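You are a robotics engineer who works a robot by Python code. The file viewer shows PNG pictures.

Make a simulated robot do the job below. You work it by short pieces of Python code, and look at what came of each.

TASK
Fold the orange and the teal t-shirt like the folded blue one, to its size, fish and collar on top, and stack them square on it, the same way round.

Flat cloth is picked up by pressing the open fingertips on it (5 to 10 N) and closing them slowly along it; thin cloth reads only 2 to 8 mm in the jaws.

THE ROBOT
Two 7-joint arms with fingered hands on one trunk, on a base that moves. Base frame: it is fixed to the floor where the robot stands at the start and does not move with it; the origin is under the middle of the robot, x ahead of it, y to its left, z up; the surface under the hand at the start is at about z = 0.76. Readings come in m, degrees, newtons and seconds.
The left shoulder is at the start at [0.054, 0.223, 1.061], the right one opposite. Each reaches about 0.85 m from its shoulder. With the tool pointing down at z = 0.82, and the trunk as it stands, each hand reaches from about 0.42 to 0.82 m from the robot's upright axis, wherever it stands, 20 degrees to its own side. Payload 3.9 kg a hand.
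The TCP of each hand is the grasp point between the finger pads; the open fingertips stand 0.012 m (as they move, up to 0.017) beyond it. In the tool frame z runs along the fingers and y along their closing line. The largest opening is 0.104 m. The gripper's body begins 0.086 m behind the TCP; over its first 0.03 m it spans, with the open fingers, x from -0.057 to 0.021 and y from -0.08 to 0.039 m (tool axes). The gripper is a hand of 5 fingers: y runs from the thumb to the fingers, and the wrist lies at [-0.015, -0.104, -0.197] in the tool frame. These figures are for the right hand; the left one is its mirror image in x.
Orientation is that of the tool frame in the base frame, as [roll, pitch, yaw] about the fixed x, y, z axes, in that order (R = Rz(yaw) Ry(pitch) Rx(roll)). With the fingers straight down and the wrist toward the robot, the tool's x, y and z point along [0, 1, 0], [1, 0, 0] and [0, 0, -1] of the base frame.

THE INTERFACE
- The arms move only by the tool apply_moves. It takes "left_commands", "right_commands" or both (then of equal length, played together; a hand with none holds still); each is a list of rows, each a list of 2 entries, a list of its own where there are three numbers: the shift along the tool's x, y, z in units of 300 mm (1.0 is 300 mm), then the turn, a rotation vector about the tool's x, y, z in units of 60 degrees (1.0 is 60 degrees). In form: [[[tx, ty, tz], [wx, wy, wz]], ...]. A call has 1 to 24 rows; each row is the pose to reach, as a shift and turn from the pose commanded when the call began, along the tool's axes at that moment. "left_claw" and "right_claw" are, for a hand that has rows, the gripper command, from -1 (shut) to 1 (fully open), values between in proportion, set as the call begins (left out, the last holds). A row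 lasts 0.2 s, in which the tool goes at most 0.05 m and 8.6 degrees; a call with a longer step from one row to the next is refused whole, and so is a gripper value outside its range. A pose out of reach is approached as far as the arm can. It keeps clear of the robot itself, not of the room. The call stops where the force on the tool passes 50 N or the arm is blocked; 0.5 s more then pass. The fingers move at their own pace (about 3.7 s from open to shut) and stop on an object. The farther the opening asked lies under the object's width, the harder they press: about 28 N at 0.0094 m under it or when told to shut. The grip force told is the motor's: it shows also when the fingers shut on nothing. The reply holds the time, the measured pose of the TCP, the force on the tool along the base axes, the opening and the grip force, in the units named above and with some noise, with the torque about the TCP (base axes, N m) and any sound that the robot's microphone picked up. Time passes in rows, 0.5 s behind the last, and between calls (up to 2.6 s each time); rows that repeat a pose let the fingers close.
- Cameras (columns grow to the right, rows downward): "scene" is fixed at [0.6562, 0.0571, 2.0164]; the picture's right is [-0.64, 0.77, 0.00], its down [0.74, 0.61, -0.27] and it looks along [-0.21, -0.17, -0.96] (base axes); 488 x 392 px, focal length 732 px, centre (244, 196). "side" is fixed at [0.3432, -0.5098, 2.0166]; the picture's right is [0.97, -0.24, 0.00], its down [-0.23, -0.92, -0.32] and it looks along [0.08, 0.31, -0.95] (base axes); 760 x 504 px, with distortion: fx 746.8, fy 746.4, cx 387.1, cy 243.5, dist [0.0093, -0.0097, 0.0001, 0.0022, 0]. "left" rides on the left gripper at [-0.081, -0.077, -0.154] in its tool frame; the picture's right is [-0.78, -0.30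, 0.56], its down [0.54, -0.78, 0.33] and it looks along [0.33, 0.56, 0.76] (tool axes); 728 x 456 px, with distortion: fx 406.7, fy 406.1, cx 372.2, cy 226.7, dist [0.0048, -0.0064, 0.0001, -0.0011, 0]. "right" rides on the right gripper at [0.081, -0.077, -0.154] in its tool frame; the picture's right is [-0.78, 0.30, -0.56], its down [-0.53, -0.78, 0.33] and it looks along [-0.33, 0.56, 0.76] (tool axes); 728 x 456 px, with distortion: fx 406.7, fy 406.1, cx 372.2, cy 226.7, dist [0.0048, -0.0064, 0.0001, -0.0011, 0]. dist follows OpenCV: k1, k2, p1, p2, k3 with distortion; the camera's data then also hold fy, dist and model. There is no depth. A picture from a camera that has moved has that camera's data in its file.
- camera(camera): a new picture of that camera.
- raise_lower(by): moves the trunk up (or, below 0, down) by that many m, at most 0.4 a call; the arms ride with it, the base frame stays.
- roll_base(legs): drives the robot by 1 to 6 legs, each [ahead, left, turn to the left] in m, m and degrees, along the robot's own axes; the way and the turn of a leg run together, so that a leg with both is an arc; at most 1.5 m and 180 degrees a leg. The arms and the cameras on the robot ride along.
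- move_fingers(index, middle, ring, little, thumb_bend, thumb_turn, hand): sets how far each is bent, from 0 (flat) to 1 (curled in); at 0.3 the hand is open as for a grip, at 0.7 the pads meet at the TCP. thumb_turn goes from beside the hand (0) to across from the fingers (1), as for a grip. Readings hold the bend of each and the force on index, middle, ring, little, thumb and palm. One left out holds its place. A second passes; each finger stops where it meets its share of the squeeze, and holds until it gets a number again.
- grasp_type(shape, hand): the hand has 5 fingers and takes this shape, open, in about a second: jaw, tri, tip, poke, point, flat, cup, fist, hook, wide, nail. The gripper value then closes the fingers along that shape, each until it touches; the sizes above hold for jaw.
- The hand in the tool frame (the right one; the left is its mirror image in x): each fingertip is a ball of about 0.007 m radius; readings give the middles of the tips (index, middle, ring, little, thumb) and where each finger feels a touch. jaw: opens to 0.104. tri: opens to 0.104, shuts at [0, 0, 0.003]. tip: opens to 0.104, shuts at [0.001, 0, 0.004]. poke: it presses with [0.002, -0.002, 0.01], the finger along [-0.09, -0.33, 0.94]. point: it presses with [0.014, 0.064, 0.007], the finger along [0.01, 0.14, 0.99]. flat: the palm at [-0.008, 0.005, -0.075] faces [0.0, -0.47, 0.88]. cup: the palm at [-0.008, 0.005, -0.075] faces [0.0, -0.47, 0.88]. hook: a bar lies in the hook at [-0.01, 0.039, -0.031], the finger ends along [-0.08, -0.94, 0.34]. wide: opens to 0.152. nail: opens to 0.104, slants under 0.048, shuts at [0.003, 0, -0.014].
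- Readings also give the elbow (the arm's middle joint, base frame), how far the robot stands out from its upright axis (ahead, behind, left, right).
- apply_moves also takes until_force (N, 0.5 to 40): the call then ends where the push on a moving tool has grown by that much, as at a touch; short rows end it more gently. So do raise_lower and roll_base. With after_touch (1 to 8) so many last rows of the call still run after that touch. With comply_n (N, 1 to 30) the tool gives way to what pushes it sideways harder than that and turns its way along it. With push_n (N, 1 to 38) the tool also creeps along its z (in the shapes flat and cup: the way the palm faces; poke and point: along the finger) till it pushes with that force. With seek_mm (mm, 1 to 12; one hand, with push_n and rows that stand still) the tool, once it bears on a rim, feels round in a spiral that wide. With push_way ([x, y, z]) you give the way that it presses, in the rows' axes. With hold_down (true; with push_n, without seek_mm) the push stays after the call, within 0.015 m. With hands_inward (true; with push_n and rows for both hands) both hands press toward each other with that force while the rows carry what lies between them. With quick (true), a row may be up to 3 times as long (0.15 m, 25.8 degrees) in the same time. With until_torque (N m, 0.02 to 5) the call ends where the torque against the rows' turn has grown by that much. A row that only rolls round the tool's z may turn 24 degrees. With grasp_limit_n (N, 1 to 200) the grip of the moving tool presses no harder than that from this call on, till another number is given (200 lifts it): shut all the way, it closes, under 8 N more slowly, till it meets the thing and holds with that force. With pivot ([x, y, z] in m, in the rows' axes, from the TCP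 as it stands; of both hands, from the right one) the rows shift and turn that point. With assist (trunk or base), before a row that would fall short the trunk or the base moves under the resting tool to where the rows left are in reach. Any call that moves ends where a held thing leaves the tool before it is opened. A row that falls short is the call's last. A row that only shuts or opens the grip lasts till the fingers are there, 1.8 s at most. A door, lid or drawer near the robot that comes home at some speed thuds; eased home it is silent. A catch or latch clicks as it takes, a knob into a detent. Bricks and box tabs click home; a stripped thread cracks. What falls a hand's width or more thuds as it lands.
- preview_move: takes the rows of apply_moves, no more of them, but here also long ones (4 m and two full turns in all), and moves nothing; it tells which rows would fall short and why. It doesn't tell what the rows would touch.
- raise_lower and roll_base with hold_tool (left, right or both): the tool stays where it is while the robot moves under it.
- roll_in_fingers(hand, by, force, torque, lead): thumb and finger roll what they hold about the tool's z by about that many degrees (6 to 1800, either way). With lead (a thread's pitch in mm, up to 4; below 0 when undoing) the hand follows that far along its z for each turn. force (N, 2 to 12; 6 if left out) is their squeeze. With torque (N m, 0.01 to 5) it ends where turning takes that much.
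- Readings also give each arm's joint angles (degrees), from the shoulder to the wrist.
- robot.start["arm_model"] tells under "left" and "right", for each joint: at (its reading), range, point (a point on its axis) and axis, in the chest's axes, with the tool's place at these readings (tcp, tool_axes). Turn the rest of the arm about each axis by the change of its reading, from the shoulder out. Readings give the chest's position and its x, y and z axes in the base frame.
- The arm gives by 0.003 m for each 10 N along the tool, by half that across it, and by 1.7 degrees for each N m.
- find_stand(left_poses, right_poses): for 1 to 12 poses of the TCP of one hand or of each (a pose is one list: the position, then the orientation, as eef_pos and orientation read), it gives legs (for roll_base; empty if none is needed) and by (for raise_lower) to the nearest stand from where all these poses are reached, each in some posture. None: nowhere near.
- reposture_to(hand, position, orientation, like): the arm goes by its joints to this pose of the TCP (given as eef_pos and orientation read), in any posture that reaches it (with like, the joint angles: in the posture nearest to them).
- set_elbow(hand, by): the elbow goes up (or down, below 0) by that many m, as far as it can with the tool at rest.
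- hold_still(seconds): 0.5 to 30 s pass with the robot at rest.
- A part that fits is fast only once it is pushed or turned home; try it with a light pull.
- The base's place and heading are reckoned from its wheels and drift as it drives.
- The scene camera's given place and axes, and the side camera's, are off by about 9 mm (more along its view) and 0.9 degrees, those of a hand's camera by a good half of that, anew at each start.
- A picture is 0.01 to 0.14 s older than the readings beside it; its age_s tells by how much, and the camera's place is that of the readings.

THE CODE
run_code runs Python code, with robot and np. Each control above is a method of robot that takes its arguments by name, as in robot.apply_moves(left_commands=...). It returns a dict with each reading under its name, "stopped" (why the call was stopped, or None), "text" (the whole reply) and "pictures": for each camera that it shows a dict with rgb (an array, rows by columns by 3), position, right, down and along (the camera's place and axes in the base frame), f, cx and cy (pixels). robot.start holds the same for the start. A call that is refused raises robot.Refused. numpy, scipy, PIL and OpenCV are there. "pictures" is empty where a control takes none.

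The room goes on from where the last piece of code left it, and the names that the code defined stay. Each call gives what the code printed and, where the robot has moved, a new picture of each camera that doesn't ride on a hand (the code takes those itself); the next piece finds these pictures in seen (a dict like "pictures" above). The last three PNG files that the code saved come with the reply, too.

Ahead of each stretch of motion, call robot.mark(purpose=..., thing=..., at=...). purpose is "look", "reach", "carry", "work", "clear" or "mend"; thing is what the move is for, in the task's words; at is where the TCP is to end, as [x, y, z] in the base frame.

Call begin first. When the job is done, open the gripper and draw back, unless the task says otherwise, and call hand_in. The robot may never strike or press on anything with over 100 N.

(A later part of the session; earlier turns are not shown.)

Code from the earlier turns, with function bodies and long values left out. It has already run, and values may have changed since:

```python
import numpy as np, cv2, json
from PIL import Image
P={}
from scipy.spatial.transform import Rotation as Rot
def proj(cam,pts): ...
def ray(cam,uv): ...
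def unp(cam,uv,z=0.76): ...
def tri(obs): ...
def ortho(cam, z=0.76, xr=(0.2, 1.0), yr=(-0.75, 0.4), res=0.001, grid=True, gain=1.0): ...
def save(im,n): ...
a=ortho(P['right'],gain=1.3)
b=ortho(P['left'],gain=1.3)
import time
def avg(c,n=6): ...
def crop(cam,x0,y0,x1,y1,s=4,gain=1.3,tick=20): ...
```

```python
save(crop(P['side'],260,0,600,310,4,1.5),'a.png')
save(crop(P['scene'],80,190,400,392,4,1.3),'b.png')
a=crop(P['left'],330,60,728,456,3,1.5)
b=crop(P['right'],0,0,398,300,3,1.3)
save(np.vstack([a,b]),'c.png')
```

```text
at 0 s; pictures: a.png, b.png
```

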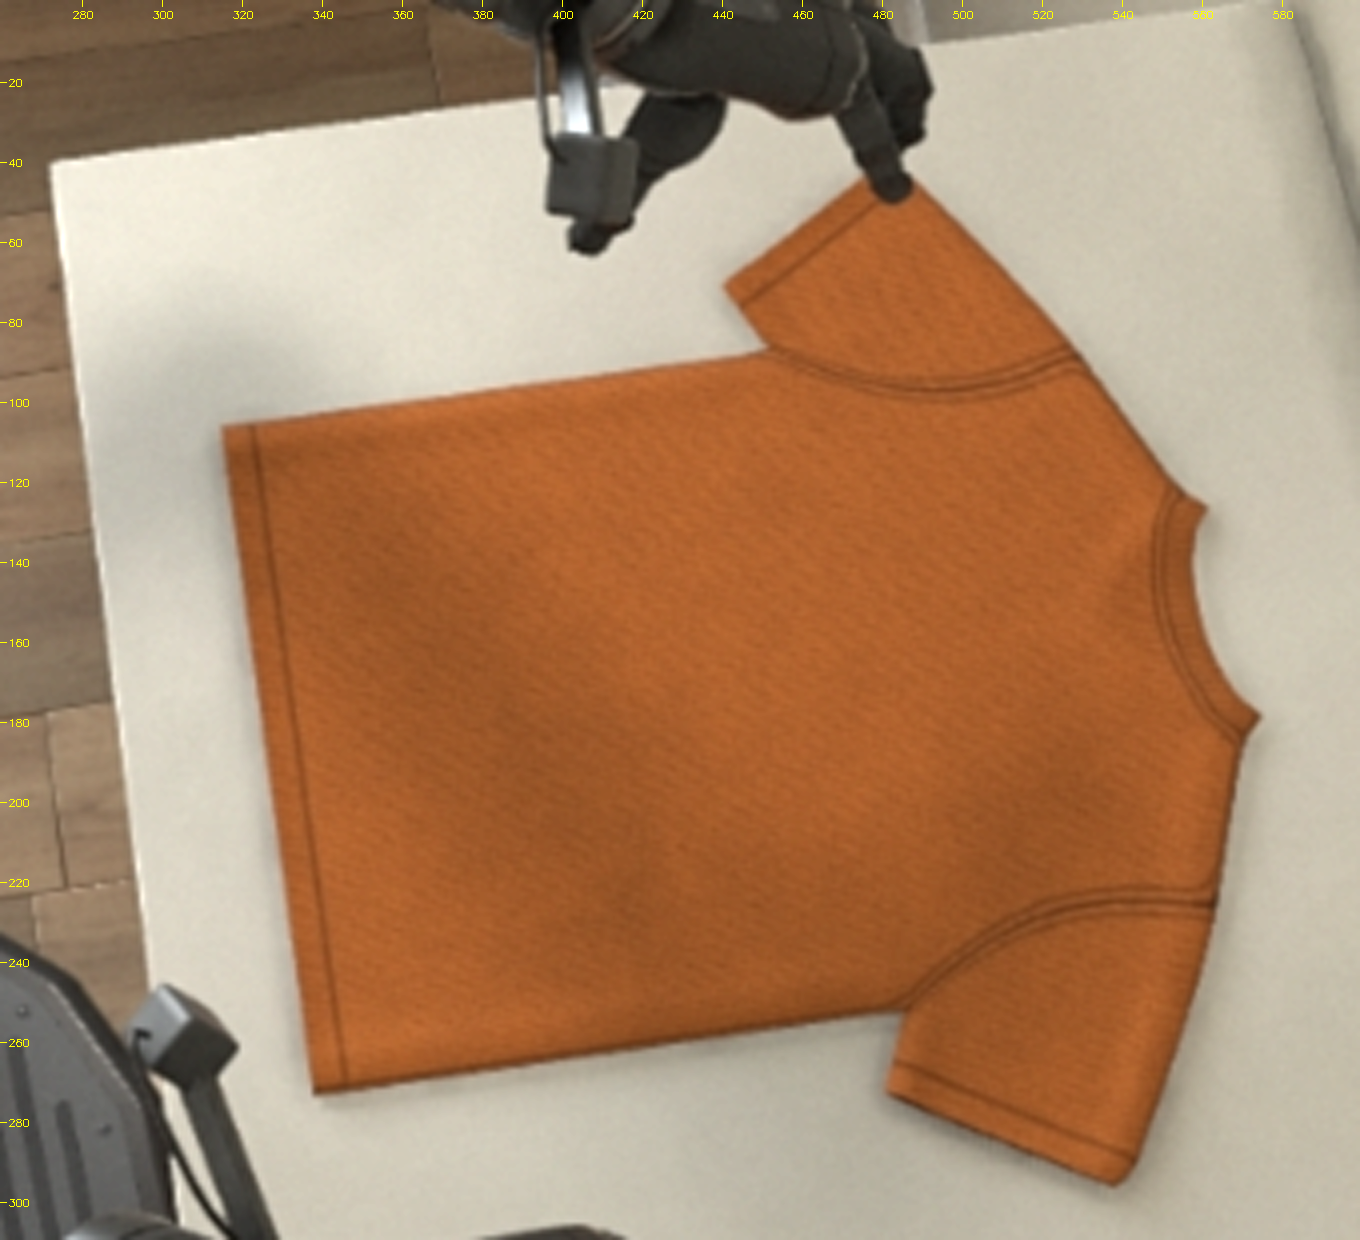

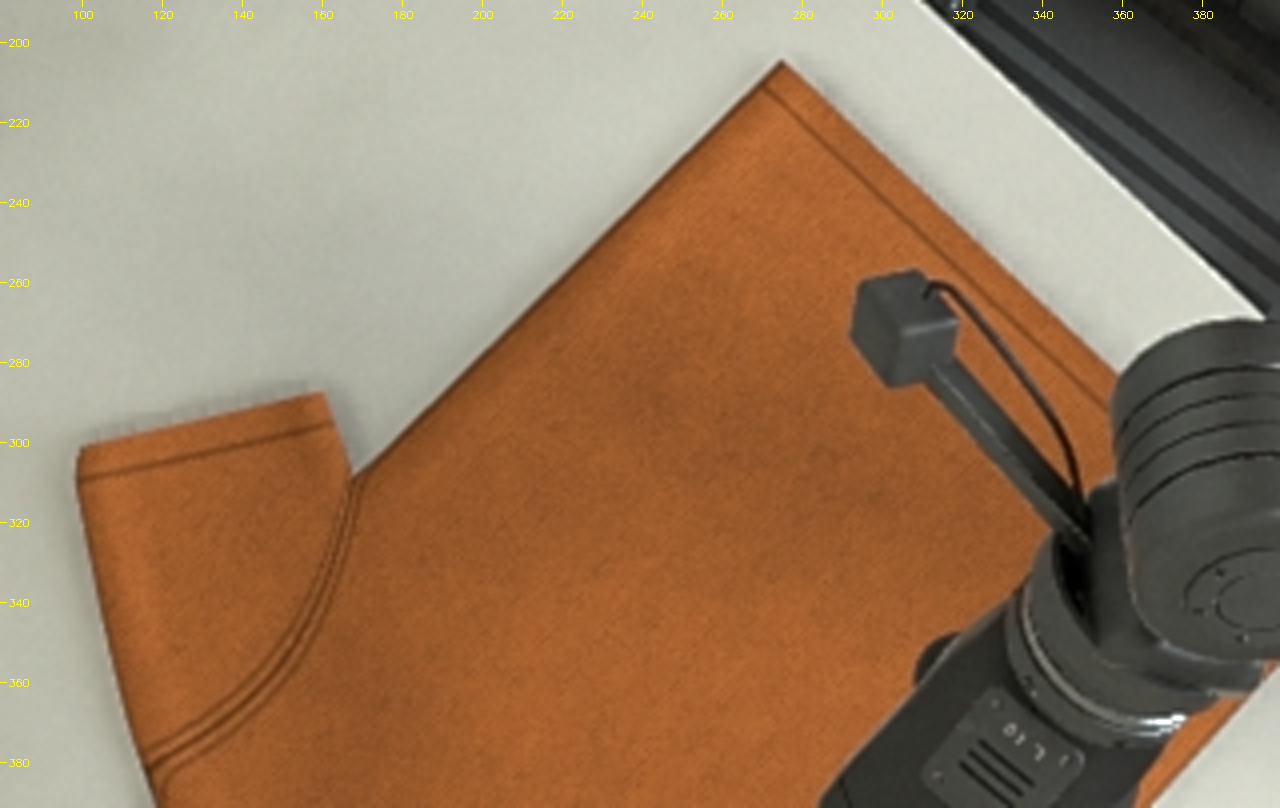

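View /workdir/runs/start0/c.png

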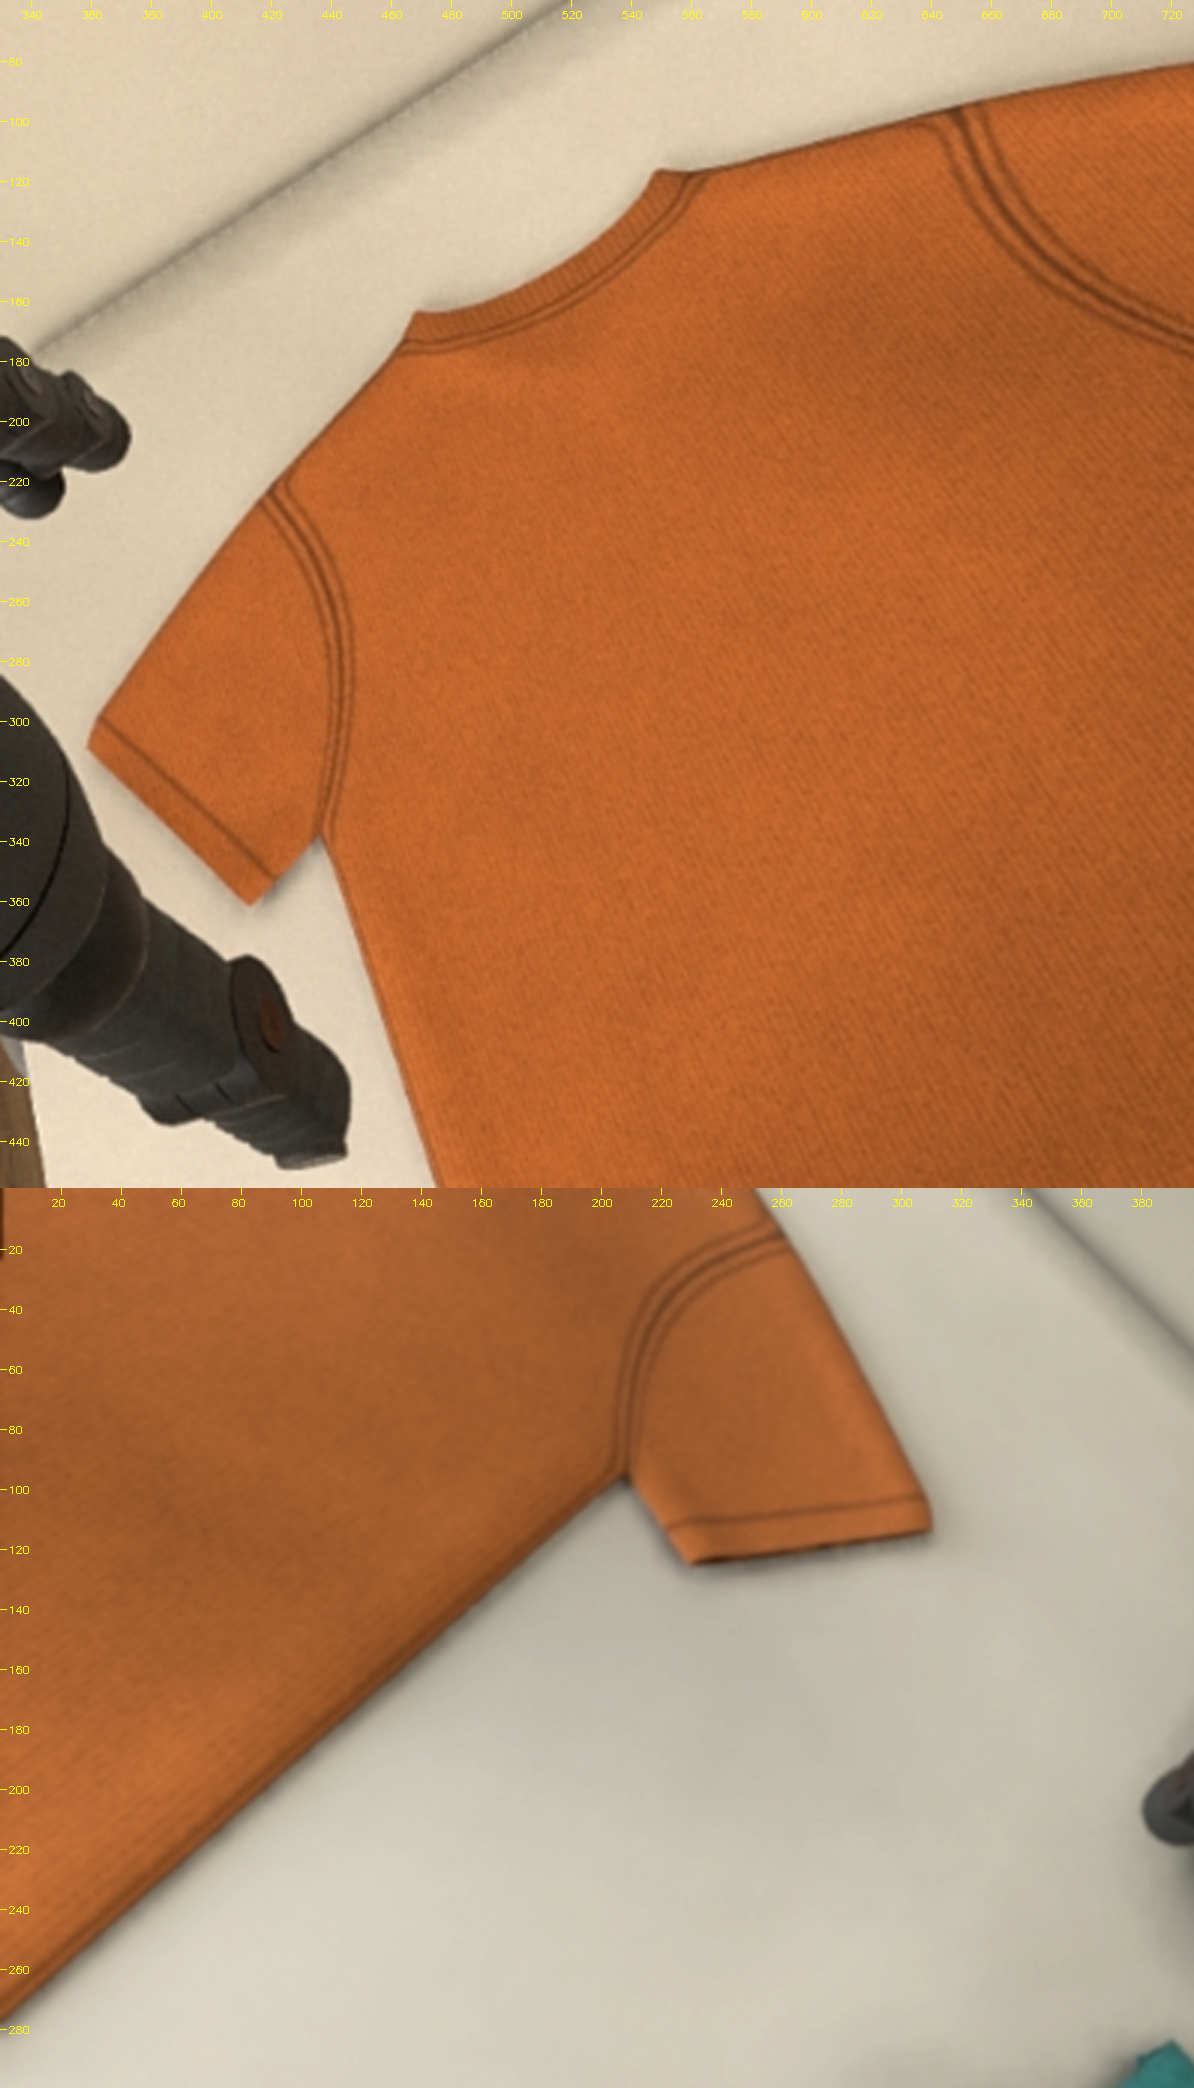

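```python
from scipy.optimize import least_squares
S0=robot.start
def Rof(o): return Rot.from_euler('xyz',o,degrees=True).as_matrix()
def tips(st,h):
    return np.array(st[h+'_eef_pos'])+np.array(st[h+'_fingertips'])@Rof(st[h+'_orientation']).T
def adj(cam,d):
    # d: 3 shift (camera axes), 3 rot (camera axes)
    c=dict(cam);A=np.stack([cam['right'],cam['down'],cam['along']],1).astype(float)
    u,_,vt=np.linalg.svd(A);A=u@vt
    c['position']=np.array(cam['position'])+A@d[:3]
    B=A@Rot.from_rotvec(d[3:]).as_matrix()
    c['right'],c['down'],c['along']=B.T
    return c
OBS=[]  # (camname, camdict, key or known xyz, uv, sigma)
def ob(c,k,uv,s=0.7,cam=None): OBS.append((c,{kk:v for kk,v in (cam or P[c]).items() if kk!='rgb'},k,np.array(uv,float),s))
for k,uv in dict(hemL=(315,106.3),hemR=(338,273.3),pitL=(451.8,86.8),pitR=(485.8,252),cLl=(440.5,71),cRl=(481,273),cRt=(539.5,296),shL=(528.8,87.8),shR=(563.5,225.5),coL=(561.5,126.5),coR=(574.8,178.5),eye=(576,407),bNL=(533.8,389),tc=(486.5,416),tw=(448.5,460),fin=(547.3,432.8),bFL=(650.8,383.3),bCL=(668.3,407.5)).items(): ob('side',k,uv)
for k,uv in dict(hemR=(275,204.5),pitR=(167.8,308.8),cRl=(160.5,287.5),cRt=(99.5,301.3),shR=(116,381.3),eye=(15,222.3),bNL=(56.5,216),tc=(85.3,176.3),tw=(87,114.5),fin=(27,190)).items(): ob('scene',k,uv)
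for k,uv in dict(bFL=(458.8,130.5),bCL=(476.2,141.5),tc=(390.5,283.8),shR=(260.2,14.8),pitR=(208.2,96.2),cRl=(230.2,124.8),cRt=(310.2,113.8)).items(): ob('right',k,uv,1.2)
for k,uv in dict(coL=(467.8,163.2),coR=(548.5,115.8),shR=(647.8,95.2),shL=(418.8,222.5),pitL=(436.2,338.2),cLl=(412.8,361.5),cLt=(358.5,308.5)).items(): ob('left',k,uv,1.2)
tl=tips(S0,'left');tr=tips(S0,'right')
ob('side',tl[0],(482.8,45.5),1.2);ob('side',tl[4],(406.5,58.5),1.5)
ob('scene',tr[0],(148.8,149),1.5)
ob('left',tl[0],(361.8,204.5),3);ob('right',tr[0],(392.2,206.2),3)
print(proj(P['side'],tl),proj(P['scene'],tr),proj(P['left'],tl),proj(P['right'],tr))
FLAT={'hemL','hemR','pitL','pitR','shL','shR','coL','coR','cLl','cRl','cLt','cRt'}
CN=['side','scene','left','right']
def BA(zt0=0.76,zs=0.006,verbose=True):
    keys=sorted({o[2] for o in OBS if isinstance(o[2],str)})
    x0=[np.zeros(24),[zt0]]
    for k in keys:
        o=[o for o in OBS if isinstance(o[2],str) and o[2]==k][0];x0.append(unp(o[1],[o[3]],0.77)[0])
    x0=np.concatenate(x0)
    def f(x):
        r=[]
        for i,c in enumerate(CN):
            s=(0.006,0.006,0.010,0.009,0.009,0.009) if i<2 else (0.003,0.003,0.005,0.005,0.005,0.005)
            r+=list(x[6*i:6*i+6]/np.array(s))
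        r.append((x[24]-zt0)/zs)
        for j,k in enumerate(keys):
            if k in FLAT: r.append((x[25+3*j+2]-x[24]-0.004)/0.002)
        for c,cam,k,uv,s in OBS:
            i=CN.index(c);p=x[25+3*keys.index(k):][:3] if isinstance(k,str) else k
            r+=list((proj(adj(cam,x[6*i:6*i+6]),p)[0]-uv)/s)
        return np.array(r)
    s=least_squares(f,x0,loss='soft_l1',x_scale=0.01)
    x=s.x
    D={c:x[6*i:6*i+6] for i,c in enumerate(CN)};PT={k:x[25+3*j:28+3*j] for j,k in enumerate(keys)}
    if verbose:
        print('cost',s.cost,'zt',x[24],'maxres',np.abs(s.fun).max())
        for c in CN: print(c,np.round(D[c][:3]*1000,1),np.round(np.degrees(D[c][3:]),2))
        for k in keys: print(k,np.round(PT[k],4))
    return D,PT,x[24]
DC,PT,ZT=BA()
def C(name,cam): return adj(cam,DC[name])
cs=C('side',P['side']);cc=C('scene',P['scene']);cr=C('right',P['right'])
print('right wall',unp(cc,[(0,79),(50,37.5),(95,0)],ZT),unp(cr,[(523.5,400),(514.5,455)],ZT))
print('wall end floor',unp(cc,[(207,83),(202,89)],0.0))
print('back wall',unp(cs,[(584,0),(640,205),(718,500)],ZT))
print('front edge',unp(cs,[(272,40),(296,240),(328,500)],ZT))
print('left edge',unp(cs,[(272,40),(570,1)],ZT))
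for z in (0.79,0.80):
  print('blue',z,unp(cs,[(533,389),(541,500),(652,383),(667,499),(668.3,407.5),(677,472)],z))
```

```text
[[477.78957845  42.31481872]
 [474.41813466  33.69296874]
 [473.06994816  22.8866481 ]
 [469.35915267   7.63726521]
 [402.49741997  55.193157  ]] [[149.1629774  138.27160898]
 [140.66051112 132.79287475]
 [132.38220947 124.6374772 ]
 [123.8074386  113.0367132 ]
 [196.46589066  80.89965716]] [[350.60581381 202.10586712]
 [329.18652598 220.59028712]
 [301.68039111 230.5318314 ]
 [258.58626595 240.35064671]
 [420.11459999 438.52093958]] [[393.88694547 204.97362631]
 [415.70985558 218.91868273]
 [441.92163628 234.29279143]
 [486.19789186 239.867319  ]
 [326.43786911 436.17184699]]
cost 11.65783898038796 zt 0.7594029568073526 maxres 2.560105906752536
side [-0.7 -2.6  4.5] [ 0.14 -0.21 -0.29]
scene [ 1.5 -2.5 -4.1] [ 0.72 -0.06 -0.21]
left [ -4.5  -0.7 -10.9] [ 0.14  0.01 -0.09]
right [-0.4 -0.3 -4.5] [-0.03 -0.27 -0.02]
bCL [ 0.8115 -0.48    0.7905]
bFL [ 0.7946 -0.4379  0.7981]
bNL [ 0.6117 -0.4012  0.7906]
cLl [0.6252 0.2206 0.7635]
cLt [0.7189 0.2678 0.7634]
cRl [ 0.5889 -0.1852  0.764 ]
cRt [ 0.6739 -0.2493  0.7633]
coL [0.8128 0.0523 0.7634]
coR [ 0.8036 -0.0536  0.763 ]
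eye [ 0.666 -0.445  0.8  ]
fin [ 0.6108 -0.4722  0.7945]
hemL [0.3758 0.2043 0.7634]
hemR [ 0.3463 -0.1263  0.7633]
pitL [0.6366 0.1827 0.7633]
pitR [ 0.6075 -0.1508  0.7622]
shL [0.7782 0.1443 0.7639]
shR [ 0.7542 -0.1364  0.7643]
tc [ 0.5272 -0.4222  0.7723]
tw [ 0.4451 -0.4757  0.8249]
right wall [[ 0.48585289 -0.68069292  0.75940296]
 [ 0.36270181 -0.66884183  0.75940296]
 [ 0.24780863 -0.65803504  0.75940296]] [[ 0.49457351 -0.67672753  0.75940296]
 [ 0.42503149 -0.66996896  0.75940296]]
wall end floor [[-0.00513828 -0.63519511  0.        ]
 [ 0.01946331 -0.63395551  0.        ]]
back wall [[ 0.94434914  0.3104002   0.75940296]
 [ 0.90171079 -0.13019747  0.75940296]
 [ 0.8476092  -0.63345967  0.75940296]]
front edge [[ 0.32469003  0.36955873  0.75940296]
 [ 0.28729924 -0.04715089  0.75940296]
 [ 0.24875344 -0.48734153  0.75940296]]
left edge [[0.32469003 0.36955873 0.75940296]
 [0.9167286  0.31489229 0.75940296]]
blue 0.79 [[ 0.61016654 -0.40069226  0.79      ]
 [ 0.57089359 -0.56594572  0.79      ]
 [ 0.79987574 -0.43719642  0.79      ]
 [ 0.75977639 -0.61044851  0.79      ]
 [ 0.81144471 -0.48019723  0.79      ]
 [ 0.78913638 -0.57657989  0.79      ]]
blue 0.8 [[ 0.60798621 -0.40155151  0.8       ]
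 [ 0.56903434 -0.56545393  0.8       ]
 [ 0.79614442 -0.43775723  0.8       ]
 [ 0.75637291 -0.60959288  0.8       ]
 [ 0.80761881 -0.48040648  0.8       ]
 [ 0.78549287 -0.57600115  0.8       ]]
at 0 s; pictures: none, as the robot has not moved
```

```python
AM=robot.start['arm_model']
def rodr(a,t):
    K=np.array([[0,-a[2],a[1]],[a[2],0,-a[0]],[-a[1],a[0],0]]);return np.eye(3)+np.sin(t)*K+(1-np.cos(t))*K@K
class Arm:
    def __init__(s,h):
        m=AM[h];s.h=h;s.q0=np.radians(m['at']);s.lim=np.radians(m['range']);s.p=np.array(m['point']);s.a=np.array(m['axis']);s.a/=np.linalg.norm(s.a,axis=1,keepdims=True)
        s.t=np.array(m['tcp']);A=np.array(m['tool_axes']).T;u,_,vt=np.linalg.svd(A);s.R=u@vt
    def fk(s,q):
        R=np.eye(3);t=np.zeros(3);ps=[];ax=[]
        for i in range(7):
            ps.append(R@s.p[i]+t);ax.append(R@s.a[i])
            Ri=rodr(s.a[i],q[i]-s.q0[i]);ti=s.p[i]-Ri@s.p[i]
            t=R@ti+t;R=R@Ri
        return R@s.t+t,R@s.R,np.array(ps),np.array(ax)
    def ik(s,p,R,q,it=80,marg=4):
        q=np.array(q,float);lo=s.lim[:,0]+np.radians(marg);hi=s.lim[:,1]-np.radians(marg)
        for k in range(it):
            pp,RR,ps,ax=s.fk(q)
            e=np.r_[p-pp,0.3*Rot.from_matrix(R@RR.T).as_rotvec()]
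            if np.linalg.norm(e)<2e-4: break
            J=np.vstack([np.cross(ax,pp-ps).T,0.3*ax.T])
            w=np.ones(7)
            for _ in range(3):
                Jw=J*w
                dq=w*(Jw.T@np.linalg.solve(Jw@Jw.T+4e-4*np.eye(6),e))
                bad=((q<=lo+1e-6)&(dq<0))|((q>=hi-1e-6)&(dq>0))
                if not bad.any(): break
                w[bad]=0
            n=np.abs(dq).max()
            if n>0.3: dq*=0.3/n
            q=np.clip(q+dq,lo,hi)
        return q,np.linalg.norm(e),ps
ARM={h:Arm(h) for h in ('left','right')}
def chest(st): return np.array(st['chest position']),np.array(st['chest axes']).T
def Rz(d): return rodr(np.array([0,0,1.]),np.radians(d))
R0=np.array([[0,1,0],[1,0,0],[0,0,-1.]]).T
def TR(yaw,lean=0,side=0):
    # yaw: heading of tool y (thumb->fingers). lean>0: fingers point toward +tool y (wrist lower). side: about tool y
    return Rz(yaw)@R0@rodr(np.array([1.,0,0]),np.radians(-lean))@rodr(np.array([0,1.,0]),np.radians(side))
for h in ARM:
    cp,cR=chest(S0);p,R,ps,ax=ARM[h].fk(np.radians(S0[h+'_joint angles']));print(h,cp+cR@p,np.round(cR@R,2),np.round(cp+ps@cR.T,3))
print(TR(0,20))
def reach(h,p,R,cp,cR,seeds=None):
    A=ARM[h];best=None
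    for q in seeds or [np.radians(S0['left_joint angles']),np.radians(S0['right_joint angles'])]:
        q,e,ps=A.ik(cR.T@(np.array(p)-cp),cR.T@R,q,it=50)
        if best is None or e<best[1]: best=(q,e,cp+ps@cR.T)
        if e<1e-3: break
    return best
cp,cR=chest(S0)
t0=time.time()
for yaw in (-45,0,45,90,135):
    print('right yaw',yaw)
    for x in np.arange(0.85,0.29,-0.05):
        print('%.2f'%x,''.join('#' if reach('right',[x,y,0.775],TR(yaw),cp,cR)[1]<1e-3 else '.' for y in np.arange(0.4,-0.61,-0.1)))
print(time.time()-t0)
```

```text
left [0.57907387 0.10084704 1.03279035] [[ 0.  1.  0.]
 [ 1. -0. -0.]
 [-0.  0. -1.]] [[0.054 0.154 1.061]
 [0.054 0.223 1.061]
 [0.14  0.269 1.07 ]
 [0.35  0.36  1.1  ]
 [0.402 0.288 1.143]
 [0.475 0.116 1.23 ]
 [0.508 0.116 1.186]]
right [ 0.39337447 -0.30043012  0.98282114] [[ 0.  1. -0.]
 [ 1. -0. -0.]
 [-0. -0. -1.]] [[ 0.054 -0.154  1.061]
 [ 0.054 -0.223  1.061]
 [ 0.049 -0.308  1.111]
 [ 0.058 -0.504  1.23 ]
 [ 0.141 -0.452  1.221]
 [ 0.289 -0.315  1.18 ]
 [ 0.322 -0.315  1.136]]
[[ 0.          0.93969262  0.34202014]
 [ 1.          0.          0.        ]
 [ 0.          0.34202014 -0.93969262]]
right yaw -45
0.85 ...........
0.80 ...........
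0.75 ......###..
0.70 .....#####.
0.65 ....#######
0.60 ....#######
0.55 ...########
0.50 ...########
0.45 ...########
0.40 ...########
0.35 ...###..###
0.30 .........##
right yaw 0
0.85 ...........
0.80 ...........
0.75 .....####..
0.70 ....######.
0.65 ...#######.
0.60 ...########
0.55 ..#########
0.50 ..#########
0.45 ..#########
0.40 ..#########
0.35 ..###...###
0.30 ...##...###
right yaw 45
0.85 ...........
0.80 ...........
0.75 ...........
0.70 ....####...
0.65 ...######..
0.60 ..########.
0.55 ..########.
0.50 ..#########
0.45 ..#########
0.40 ..#########
0.35 ..###.#####
0.30 ..##...####
right yaw 90
0.85 ...........
0.80 ...........
0.75 ...........
0.70 ...........
0.65 ....###....
0.60 ...#####...
0.55 ..#######..
0.50 ..########.
0.45 ..########.
0.40 .##########
0.35 .##########
0.30 .##########
right yaw 135
0.85 ...........
0.80 ...........
0.75 ...........
0.70 ...........
0.65 ...........
0.60 ...........
0.55 ....####...
0.50 ...######..
0.45 ..########.
0.40 ..#########
0.35 ..#########
0.30 ..#########
8.69491171836853
at 0 s; pictures: none, as the robot has not moved
```

```python
save(crop(P['side'],100,190,340,460,4,2.2),'a.png')
save(crop(P['scene'],270,60,488,310,4,2.0),'b.png')
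```

```text
at 0 s; pictures: a.png, b.png
```

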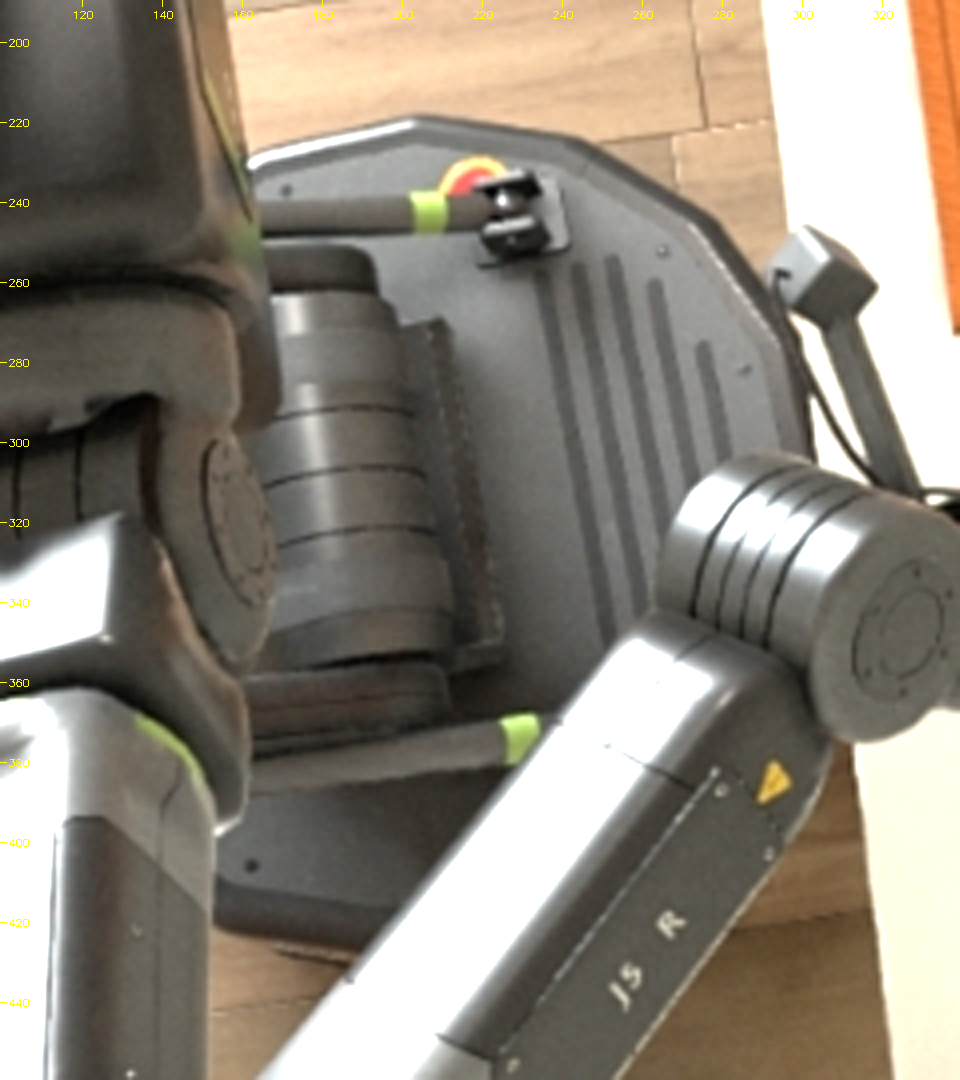

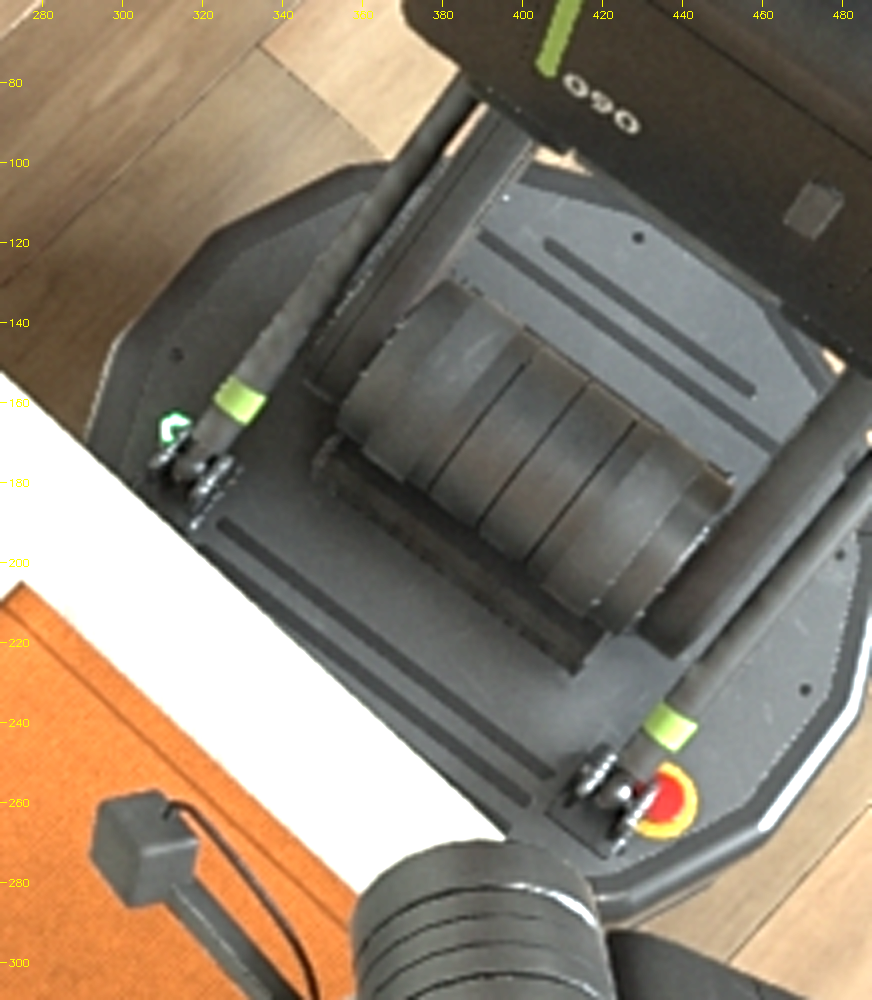

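```python
p,e=tri([(cs,(171.2,236.8)),(cc,(470.8,232))]);print(p,e)
print(unp(cs,[(203,218),(247,225),(277,242),(297,273),(301,300),(190,427),(153,420)],p[2]))
print('chest front',unp(cs,[(163,255),(155,190)],1.1))
def ori(R): return list(np.round(Rot.from_matrix(R).as_euler('xyz',degrees=True),2))
def pose(p,R): return [float(v) for v in list(p)+ori(R)]
r=robot.find_stand(left_poses=[pose([0.606,-0.42,0.81],TR(-40)),pose([0.80,-0.46,1.0],TR(-40,30))],right_poses=[pose([0.578,-0.548,0.81],TR(15)),pose([0.77,-0.59,1.0],TR(15,30))]);print(r)
r=robot.find_stand(left_poses=[pose([0.715,0.25,0.775],TR(-75)),pose([0.69,-0.07,0.785],TR(-75))],right_poses=[pose([0.385,0.19,0.775],TR(80)),pose([0.37,0.06,0.785],TR(80))]);print(r)
r=robot.find_stand(left_poses=[pose([0.90,0.2,0.775],TR(0))]);print(r)
r=robot.find_stand(left_poses=[pose([0.82,0.2,0.775],TR(0))]);print(r)
```

```text
[-0.0344181   0.21863355  0.25668526] [array([0.7, 0.3]), array([ 0.7, -0.3])]
[[ 0.04915614  0.25030113  0.25668526]
 [ 0.15337687  0.20523971  0.25668526]
 [ 0.21778708  0.14292975  0.25668526]
 [ 0.2499451   0.05220839  0.25668526]
 [ 0.24562452 -0.01696164  0.25668526]
 [-0.06289047 -0.24985276  0.25668526]
 [-0.14324657 -0.2139046   0.25668526]]
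chest front [[ 0.13220713 -0.15071242  1.1       ]
 [ 0.13504319 -0.0581831   1.1       ]]
{'stopped': None, 'text': 'legs: [[0.15, -0.225, 0.0], [0.0, 0.0, -15.0]]\nby: 0.0', 'legs': [[0.15, -0.225, 0.0], [0.0, 0.0, -15.0]], 'by': 0.0, 'pictures': {}}
{'stopped': None, 'text': 'legs: [[0.075, 0.0, 0.0], [0.0, 0.0, -15.0]]\nby: -0.1', 'legs': [[0.075, 0.0, 0.0], [0.0, 0.0, -15.0]], 'by': -0.1, 'pictures': {}}
{'stopped': None, 'text': 'legs: [[0.15, 0.075, 0.0], [0.0, 0.0, -15.0]]\nby: -0.1', 'legs': [[0.15, 0.075, 0.0], [0.0, 0.0, -15.0]], 'by': -0.1, 'pictures': {}}
{'stopped': None, 'text': 'legs: [[0.15, 0.0, 0.0]]\nby: -0.1', 'legs': [[0.15, 0.0, 0.0]], 'by': -0.1, 'pictures': {}}
at 0 s; pictures: scene, side
```

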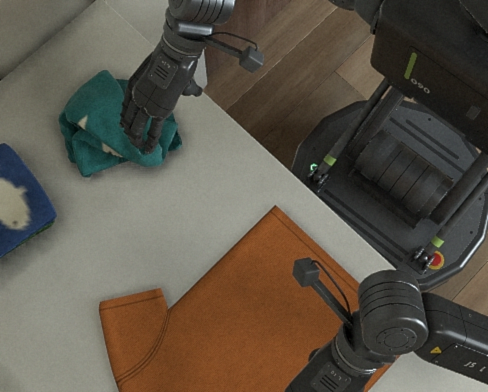

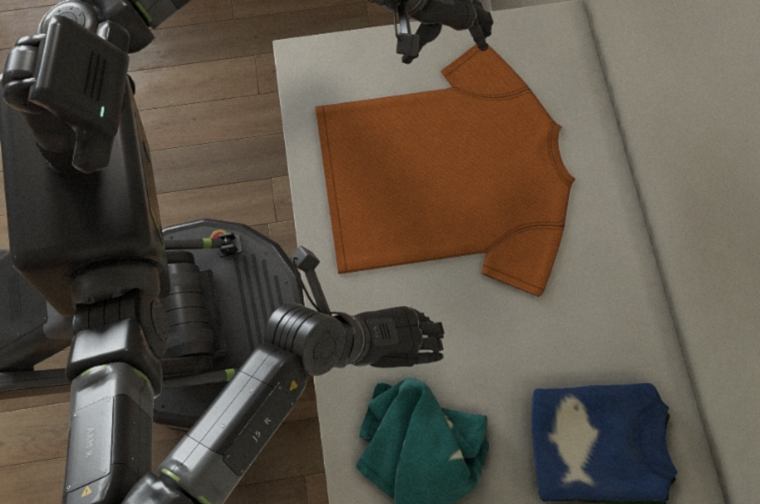

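```python
from scipy.interpolate import CubicSpline, PchipInterpolator
from scipy.spatial.transform import Slerp
ST=dict(robot.start)
H=('left','right')
CMD={h:(np.array(ST[h+'_eef_pos']),Rof(ST[h+'_orientation'])) for h in H}
LOG=[]
def meas(h): return np.array(ST[h+'_eef_pos']),Rof(ST[h+'_orientation'])
def upd(r,sync=()):
    for k,v in r.items():
        if k!='pictures': ST[k]=v
    LOG.append({k:v for k,v in r.items() if k not in('pictures',)})
    for h in sync: CMD[h]=meas(h)
    return r
def show(hs=H,extra=False):
    print('t=%.1f'%ST['time_s'],'stopped:',ST.get('stopped'))
    for h in hs:
        print(' ',h[0],ST[h+'_eef_pos'],ST[h+'_orientation'],'F',ST[h+'_ft_force'],'w',ST[h+'_gripper_width'],'g',ST[h+'_finger_force'],'elb',ST[h+'_elbow'])
        if extra: print('    ff',ST[h+'_finger forces'],'tips',ST[h+'_fingertips'],'q',ST[h+'_joint angles'])
def torows(h,poses,base=None):
    p0,Rr=base or CMD[h]
    return [[[float(v) for v in Rr.T@(np.array(p)-p0)/0.3],[float(v) for v in Rot.from_matrix(Rr.T@R).as_rotvec(degrees=True)/60]] for p,R in poses]
def curve(wps,M=400):
    ps=np.array([w[0] for w in wps],float);Rs=Rot.from_matrix(np.array([w[1] for w in wps]))
    t=np.linspace(0,1,len(wps));tt=np.linspace(0,1,M)
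    pp=PchipInterpolator(t,ps)(tt) if len(wps)>2 else ps[0]+(ps[1]-ps[0])*tt[:,None]
    return pp,Slerp(t,Rs)(tt)
def plan(W,step=0.035,ang=6.5,n=None,ease=0.6,start=None):
    # W: {hand:[(p,R),...]} same count; returns {hand:[(p,R)...]}
    cur={h:curve([(start or CMD)[h]]+list(W[h])) for h in W}
    ds=np.max([np.maximum(np.linalg.norm(np.diff(p,axis=0),axis=1)/step,np.degrees((R[:-1].inv()*R[1:]).magnitude())/ang) for p,R in cur.values()],0)+1e-9
    s=np.r_[0,np.cumsum(ds)]
    if n is None: n=max(2,int(np.ceil(s[-1]*(1+ease*0.5))))
    k=np.arange(1,n+1)/n;e=(1-ease)*k+ease*(3*k**2-2*k**3)
    idx=np.interp(e*s[-1],s,np.arange(len(s)))
    out={}
    for h,(p,R) in cur.items():
        i=np.arange(len(p))
        out[h]=list(zip(np.stack([np.interp(idx,i,p[:,j]) for j in range(3)],1),Slerp(i,R)(np.minimum(idx,i[-1])).as_matrix()))
    return out
def claw(w): return float(np.clip(2*w/0.104-1,-1,1))
def run(PL,grip=None,sync=False,**kw):
    n=len(next(iter(PL.values())));r=None
    for a in range(0,n,24):
        args=dict(kw)
        for h in PL:
            args[h+'_commands']=torows(h,PL[h][a:a+24])
            if grip and h in grip and a==0: args[h+'_claw']=claw(grip[h])
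        r=upd(robot.apply_moves(**args))
        for h in PL:
            last=PL[h][a:a+24][-1]
            if sync or r['stopped'] or np.linalg.norm(meas(h)[0]-last[0])>0.006: CMD[h]=meas(h) if r['stopped'] or np.degrees(Rot.from_matrix(last[1].T@meas(h)[1]).magnitude())>2.5 else (meas(h)[0],last[1])
            else: CMD[h]=(np.array(last[0]),last[1])
        if r['stopped']: print('STOPPED',r['stopped']);break
    return r
def preview(PL):
    n=len(next(iter(PL.values())));ii=np.unique(np.linspace(0,n-1,min(n,24)).round().astype(int))
    return robot.preview_move(**{h+'_commands':torows(h,[PL[h][i] for i in ii]) for h in PL})
O=np.array([0.361,0.039]);TH=-5.1
def uv(u,v,z,O_=None,th=None):
    O_=O if O_ is None else O_;th=TH if th is None else th
    return np.r_[O_,z]+Rz(th)@np.array([u,v,0])
W={'left':[(uv(0.31,0.228,0.85),TR(-60)),(uv(0.31,0.228,0.772),TR(-60)),(uv(0.31,0.09,0.88),TR(-60)),(uv(0.31,-0.045,0.785),TR(-60))],
   'right':[(uv(0.02,0.145,0.85),TR(80)),(uv(0.02,0.145,0.772),TR(80)),(uv(0.02,0.09,0.82),TR(80)),(uv(0.02,0.035,0.785),TR(80))]}
r=preview(W);print(r)
```

```text
{'stopped': None, 'text': 'right hand would fall short: row 1, 2, 3, 4 (row 1: joint 1, 2 at its end (1 is at the shoulder); short by 0.184 m and 29.0 degrees; another posture of the arm reaches the last pose; with assist the robot looks for a place from which the rows are in reach)\nleft fingertips at the last pose, as now bent (base frame): [[0.688, -0.086, 0.783], [0.704, -0.078, 0.782], [0.719, -0.071, 0.786], [0.73, -0.061, 0.805], [0.635, 0.018, 0.784]]\nright fingertips at the last pose, as now bent (base frame): [[0.387, 0.131, 0.783], [0.404, 0.129, 0.782], [0.421, 0.126, 0.786], [0.435, 0.121, 0.805], [0.373, 0.015, 0.784]]', 'right hand would fall short': 'row 1, 2, 3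, 4 (row 1: joint 1, 2 at its end (1 is at the shoulder); short by 0.184 m and 29.0 degrees; another posture of the arm reaches the last pose; with assist the robot looks for a place from which the rows are in reach)', 'left fingertips at the last pose, as now bent (base frame)': [[0.688, -0.086, 0.783], [0.704, -0.078, 0.782], [0.719, -0.071, 0.786], [0.73, -0.061, 0.805], [0.635, 0.018, 0.784]], 'right fingertips at the last pose, as now bent (base frame)': [[0.387, 0.131, 0.783], [0.404, 0.129, 0.782], [0.421, 0.126, 0.786], [0.435, 0.121, 0.805], [0.373, 0.015, 0.784]], 'pictures': {}}
at 0 s; pictures: scene, side
```

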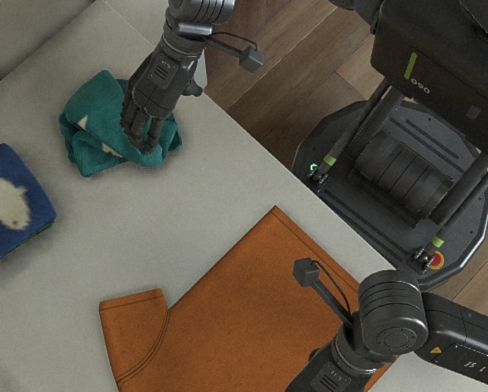

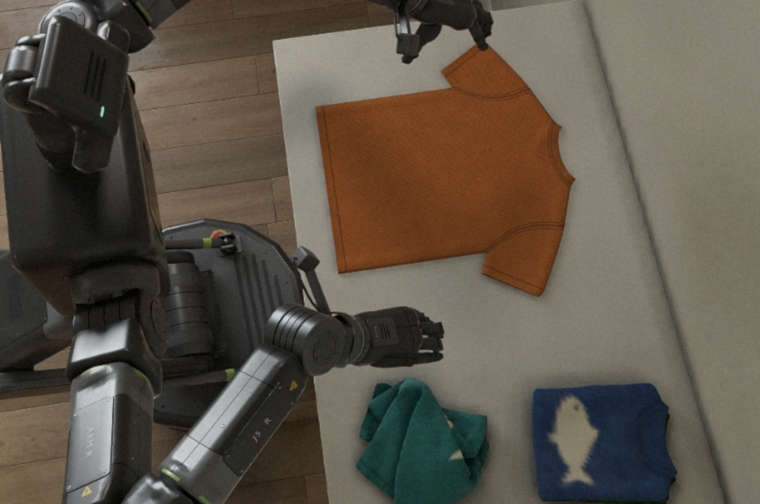

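```python
for x in (0.76,0.78,0.80,0.83,0.86):
    r=preview({'left':[(np.array([0.65,0.2,0.85]),TR(0)),(np.array([x,0.2,0.775]),TR(0))]})
    print(x,r['text'].split('\n')[0][:330])
cp,cR=chest(S0)
qR=np.radians(S0['right_joint angles'])
for seed in ([95,30,-70,90,60,-70,20],[80,20,-60,80,60,-60,-20],[100,25,-80,90,90,-70,0]):
  for yaw in (60,80):
    q,e,ps=ARM['right'].ik(cR.T@(uv(0.02,0.145,0.87)-cp),cR.T@TR(yaw),np.radians(seed),it=200,marg=12)
    print(yaw,np.round(np.degrees(q)),round(e,4),np.round(cp+cR@ps[3],3))
    path=[ARM['right'].fk(qR+(q-qR)*s) for s in np.linspace(0,1,8)]
    print('   elbow',[tuple(np.round(cp+cR@p[2][3],2)) for p in path[:5]])
    print('   tcp',[tuple(np.round(cp+cR@p[0],2)) for p in path])
```

```text
0.76 every row is in reach
0.78 every row is in reach
0.8 left hand would fall short: row 2 (row 2: the arm is stretched; short by 0.016 m and 0.0 degrees; the last pose is in reach with the trunk moved by -0.15 m; with assist the robot looks for a place from which the rows are in reach)
0.83 left hand would fall short: row 2 (row 2: the arm is stretched; short by 0.048 m and 0.0 degrees; the last pose is in reach with the trunk moved by -0.1 m; with assist the robot looks for a place from which the rows are in reach)
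0.86 left hand would fall short: row 2 (row 2: the arm is stretched; short by 0.077 m and 0.0 degrees; the last pose is in reach with the trunk moved by -0.15 m; with assist the robot looks for a place from which the rows are in reach)
60 [ 87.   1. -78. 102.  58. -74.  39.] 0.0001 [ 0.376 -0.211  1.001]
   elbow [(np.float64(0.06), np.float64(-0.5), np.float64(1.23)), (np.float64(0.05), np.float64(-0.54), np.float64(1.14)), (np.float64(0.08), np.float64(-0.55), np.float64(1.05)), (np.float64(0.14), np.float64(-0.53), np.float64(0.97)), (np.float64(0.22), np.float64(-0.47), np.float64(0.93))]
   tcp [(np.float64(0.39), np.float64(-0.3), np.float64(0.98)), (np.float64(0.42), np.float64(-0.33), np.float64(0.96)), (np.float64(0.44), np.float64(-0.31), np.float64(0.92)), (np.float64(0.47), np.float64(-0.24), np.float64(0.89)), (np.float64(0.49), np.float64(-0.13), np.float64(0.87)), (np.float64(0.48), np.float64(-0.02), np.float64(0.87)), (np.float64(0.44), np.float64(0.1), np.float64(0.87)), (np.float64(0.39), np.float64(0.18), np.float64(0.87))]
80 [ 87.   3. -77.  96.  72. -67.  12.] 0.0001 [ 0.376 -0.219  0.999]
   elbow [(np.float64(0.06), np.float64(-0.5), np.float64(1.23)), (np.float64(0.05), np.float64(-0.54), np.float64(1.14)), (np.float64(0.08), np.float64(-0.55), np.float64(1.05)), (np.float64(0.14), np.float64(-0.53), np.float64(0.97)), (np.float64(0.22), np.float64(-0.48), np.float64(0.93))]
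   tcp [(np.float64(0.39), np.float64(-0.3), np.float64(0.98)), (np.float64(0.42), np.float64(-0.32), np.float64(0.96)), (np.float64(0.44), np.float64(-0.31), np.float64(0.93)), (np.float64(0.47), np.float64(-0.24), np.float64(0.89)), (np.float64(0.49), np.float64(-0.14), np.float64(0.88)), (np.float64(0.48), np.float64(-0.02), np.float64(0.87)), (np.float64(0.45), np.float64(0.09), np.float64(0.88)), (np.float64(0.39), np.float64(0.18), np.float64(0.87))]
60 [ 76.  -2. -68. 102.  50. -84.  31.] 0.0 [ 0.358 -0.192  0.942]
   elbow [(np.float64(0.06), np.float64(-0.5), np.float64(1.23)), (np.float64(0.06), np.float64(-0.54), np.float64(1.14)), (np.float64(0.08), np.float64(-0.55), np.float64(1.04)), (np.float64(0.14), np.float64(-0.52), np.float64(0.96)), (np.float64(0.21), np.float64(-0.47), np.float64(0.91))]
   tcp [(np.float64(0.39), np.float64(-0.3), np.float64(0.98)), (np.float64(0.42), np.float64(-0.33), np.float64(0.96)), (np.float64(0.44), np.float64(-0.32), np.float64(0.91)), (np.float64(0.47), np.float64(-0.26), np.float64(0.87)), (np.float64(0.48), np.float64(-0.16), np.float64(0.84)), (np.float64(0.48), np.float64(-0.04), np.float64(0.84)), (np.float64(0.45), np.float64(0.08), np.float64(0.85)), (np.float64(0.39), np.float64(0.18), np.float64(0.87))]
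80 [ 77.  -1. -66.  96.  64. -78.   7.] 0.0 [ 0.361 -0.201  0.949]
   elbow [(np.float64(0.06), np.float64(-0.5), np.float64(1.23)), (np.float64(0.06), np.float64(-0.54), np.float64(1.14)), (np.float64(0.08), np.float64(-0.55), np.float64(1.04)), (np.float64(0.14), np.float64(-0.52), np.float64(0.96)), (np.float64(0.21), np.float64(-0.47), np.float64(0.91))]
   tcp [(np.float64(0.39), np.float64(-0.3), np.float64(0.98)), (np.float64(0.42), np.float64(-0.33), np.float64(0.96)), (np.float64(0.44), np.float64(-0.32), np.float64(0.92)), (np.float64(0.47), np.float64(-0.26), np.float64(0.88)), (np.float64(0.49), np.float64(-0.16), np.float64(0.85)), (np.float64(0.48), np.float64(-0.04), np.float64(0.85)), (np.float64(0.45), np.float64(0.08), np.float64(0.86)), (np.float64(0.39), np.float64(0.18), np.float64(0.87))]
60 [ 98.   3. -88. 102.  65. -64.  45.] 0.0001 [ 0.382 -0.218  1.059]
   elbow [(np.float64(0.06), np.float64(-0.5), np.float64(1.23)), (np.float64(0.05), np.float64(-0.54), np.float64(1.14)), (np.float64(0.08), np.float64(-0.55), np.float64(1.05)), (np.float64(0.15), np.float64(-0.53), np.float64(0.98)), (np.float64(0.23), np.float64(-0.48), np.float64(0.95))]
   tcp [(np.float64(0.39), np.float64(-0.3), np.float64(0.98)), (np.float64(0.42), np.float64(-0.32), np.float64(0.97)), (np.float64(0.45), np.float64(-0.3), np.float64(0.93)), (np.float64(0.48), np.float64(-0.22), np.float64(0.91)), (np.float64(0.49), np.float64(-0.11), np.float64(0.9)), (np.float64(0.47), np.float64(0.01), np.float64(0.9)), (np.float64(0.44), np.float64(0.11), np.float64(0.89)), (np.float64(0.39), np.float64(0.18), np.float64(0.87))]
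80 [ 95.   4. -85.  96.  78. -59.  14.] 0.0001 [ 0.382 -0.226  1.043]
   elbow [(np.float64(0.06), np.float64(-0.5), np.float64(1.23)), (np.float64(0.05), np.float64(-0.54), np.float64(1.14)), (np.float64(0.08), np.float64(-0.55), np.float64(1.05)), (np.float64(0.14), np.float64(-0.53), np.float64(0.98)), (np.float64(0.22), np.float64(-0.48), np.float64(0.95))]
   tcp [(np.float64(0.39), np.float64(-0.3), np.float64(0.98)), (np.float64(0.42), np.float64(-0.32), np.float64(0.97)), (np.float64(0.45), np.float64(-0.3), np.float64(0.93)), (np.float64(0.48), np.float64(-0.23), np.float64(0.91)), (np.float64(0.49), np.float64(-0.12), np.float64(0.9)), (np.float64(0.48), np.float64(0.0), np.float64(0.89)), (np.float64(0.44), np.float64(0.11), np.float64(0.89)), (np.float64(0.39), np.float64(0.18), np.float64(0.87))]
at 0 s; pictures: scene, side
```

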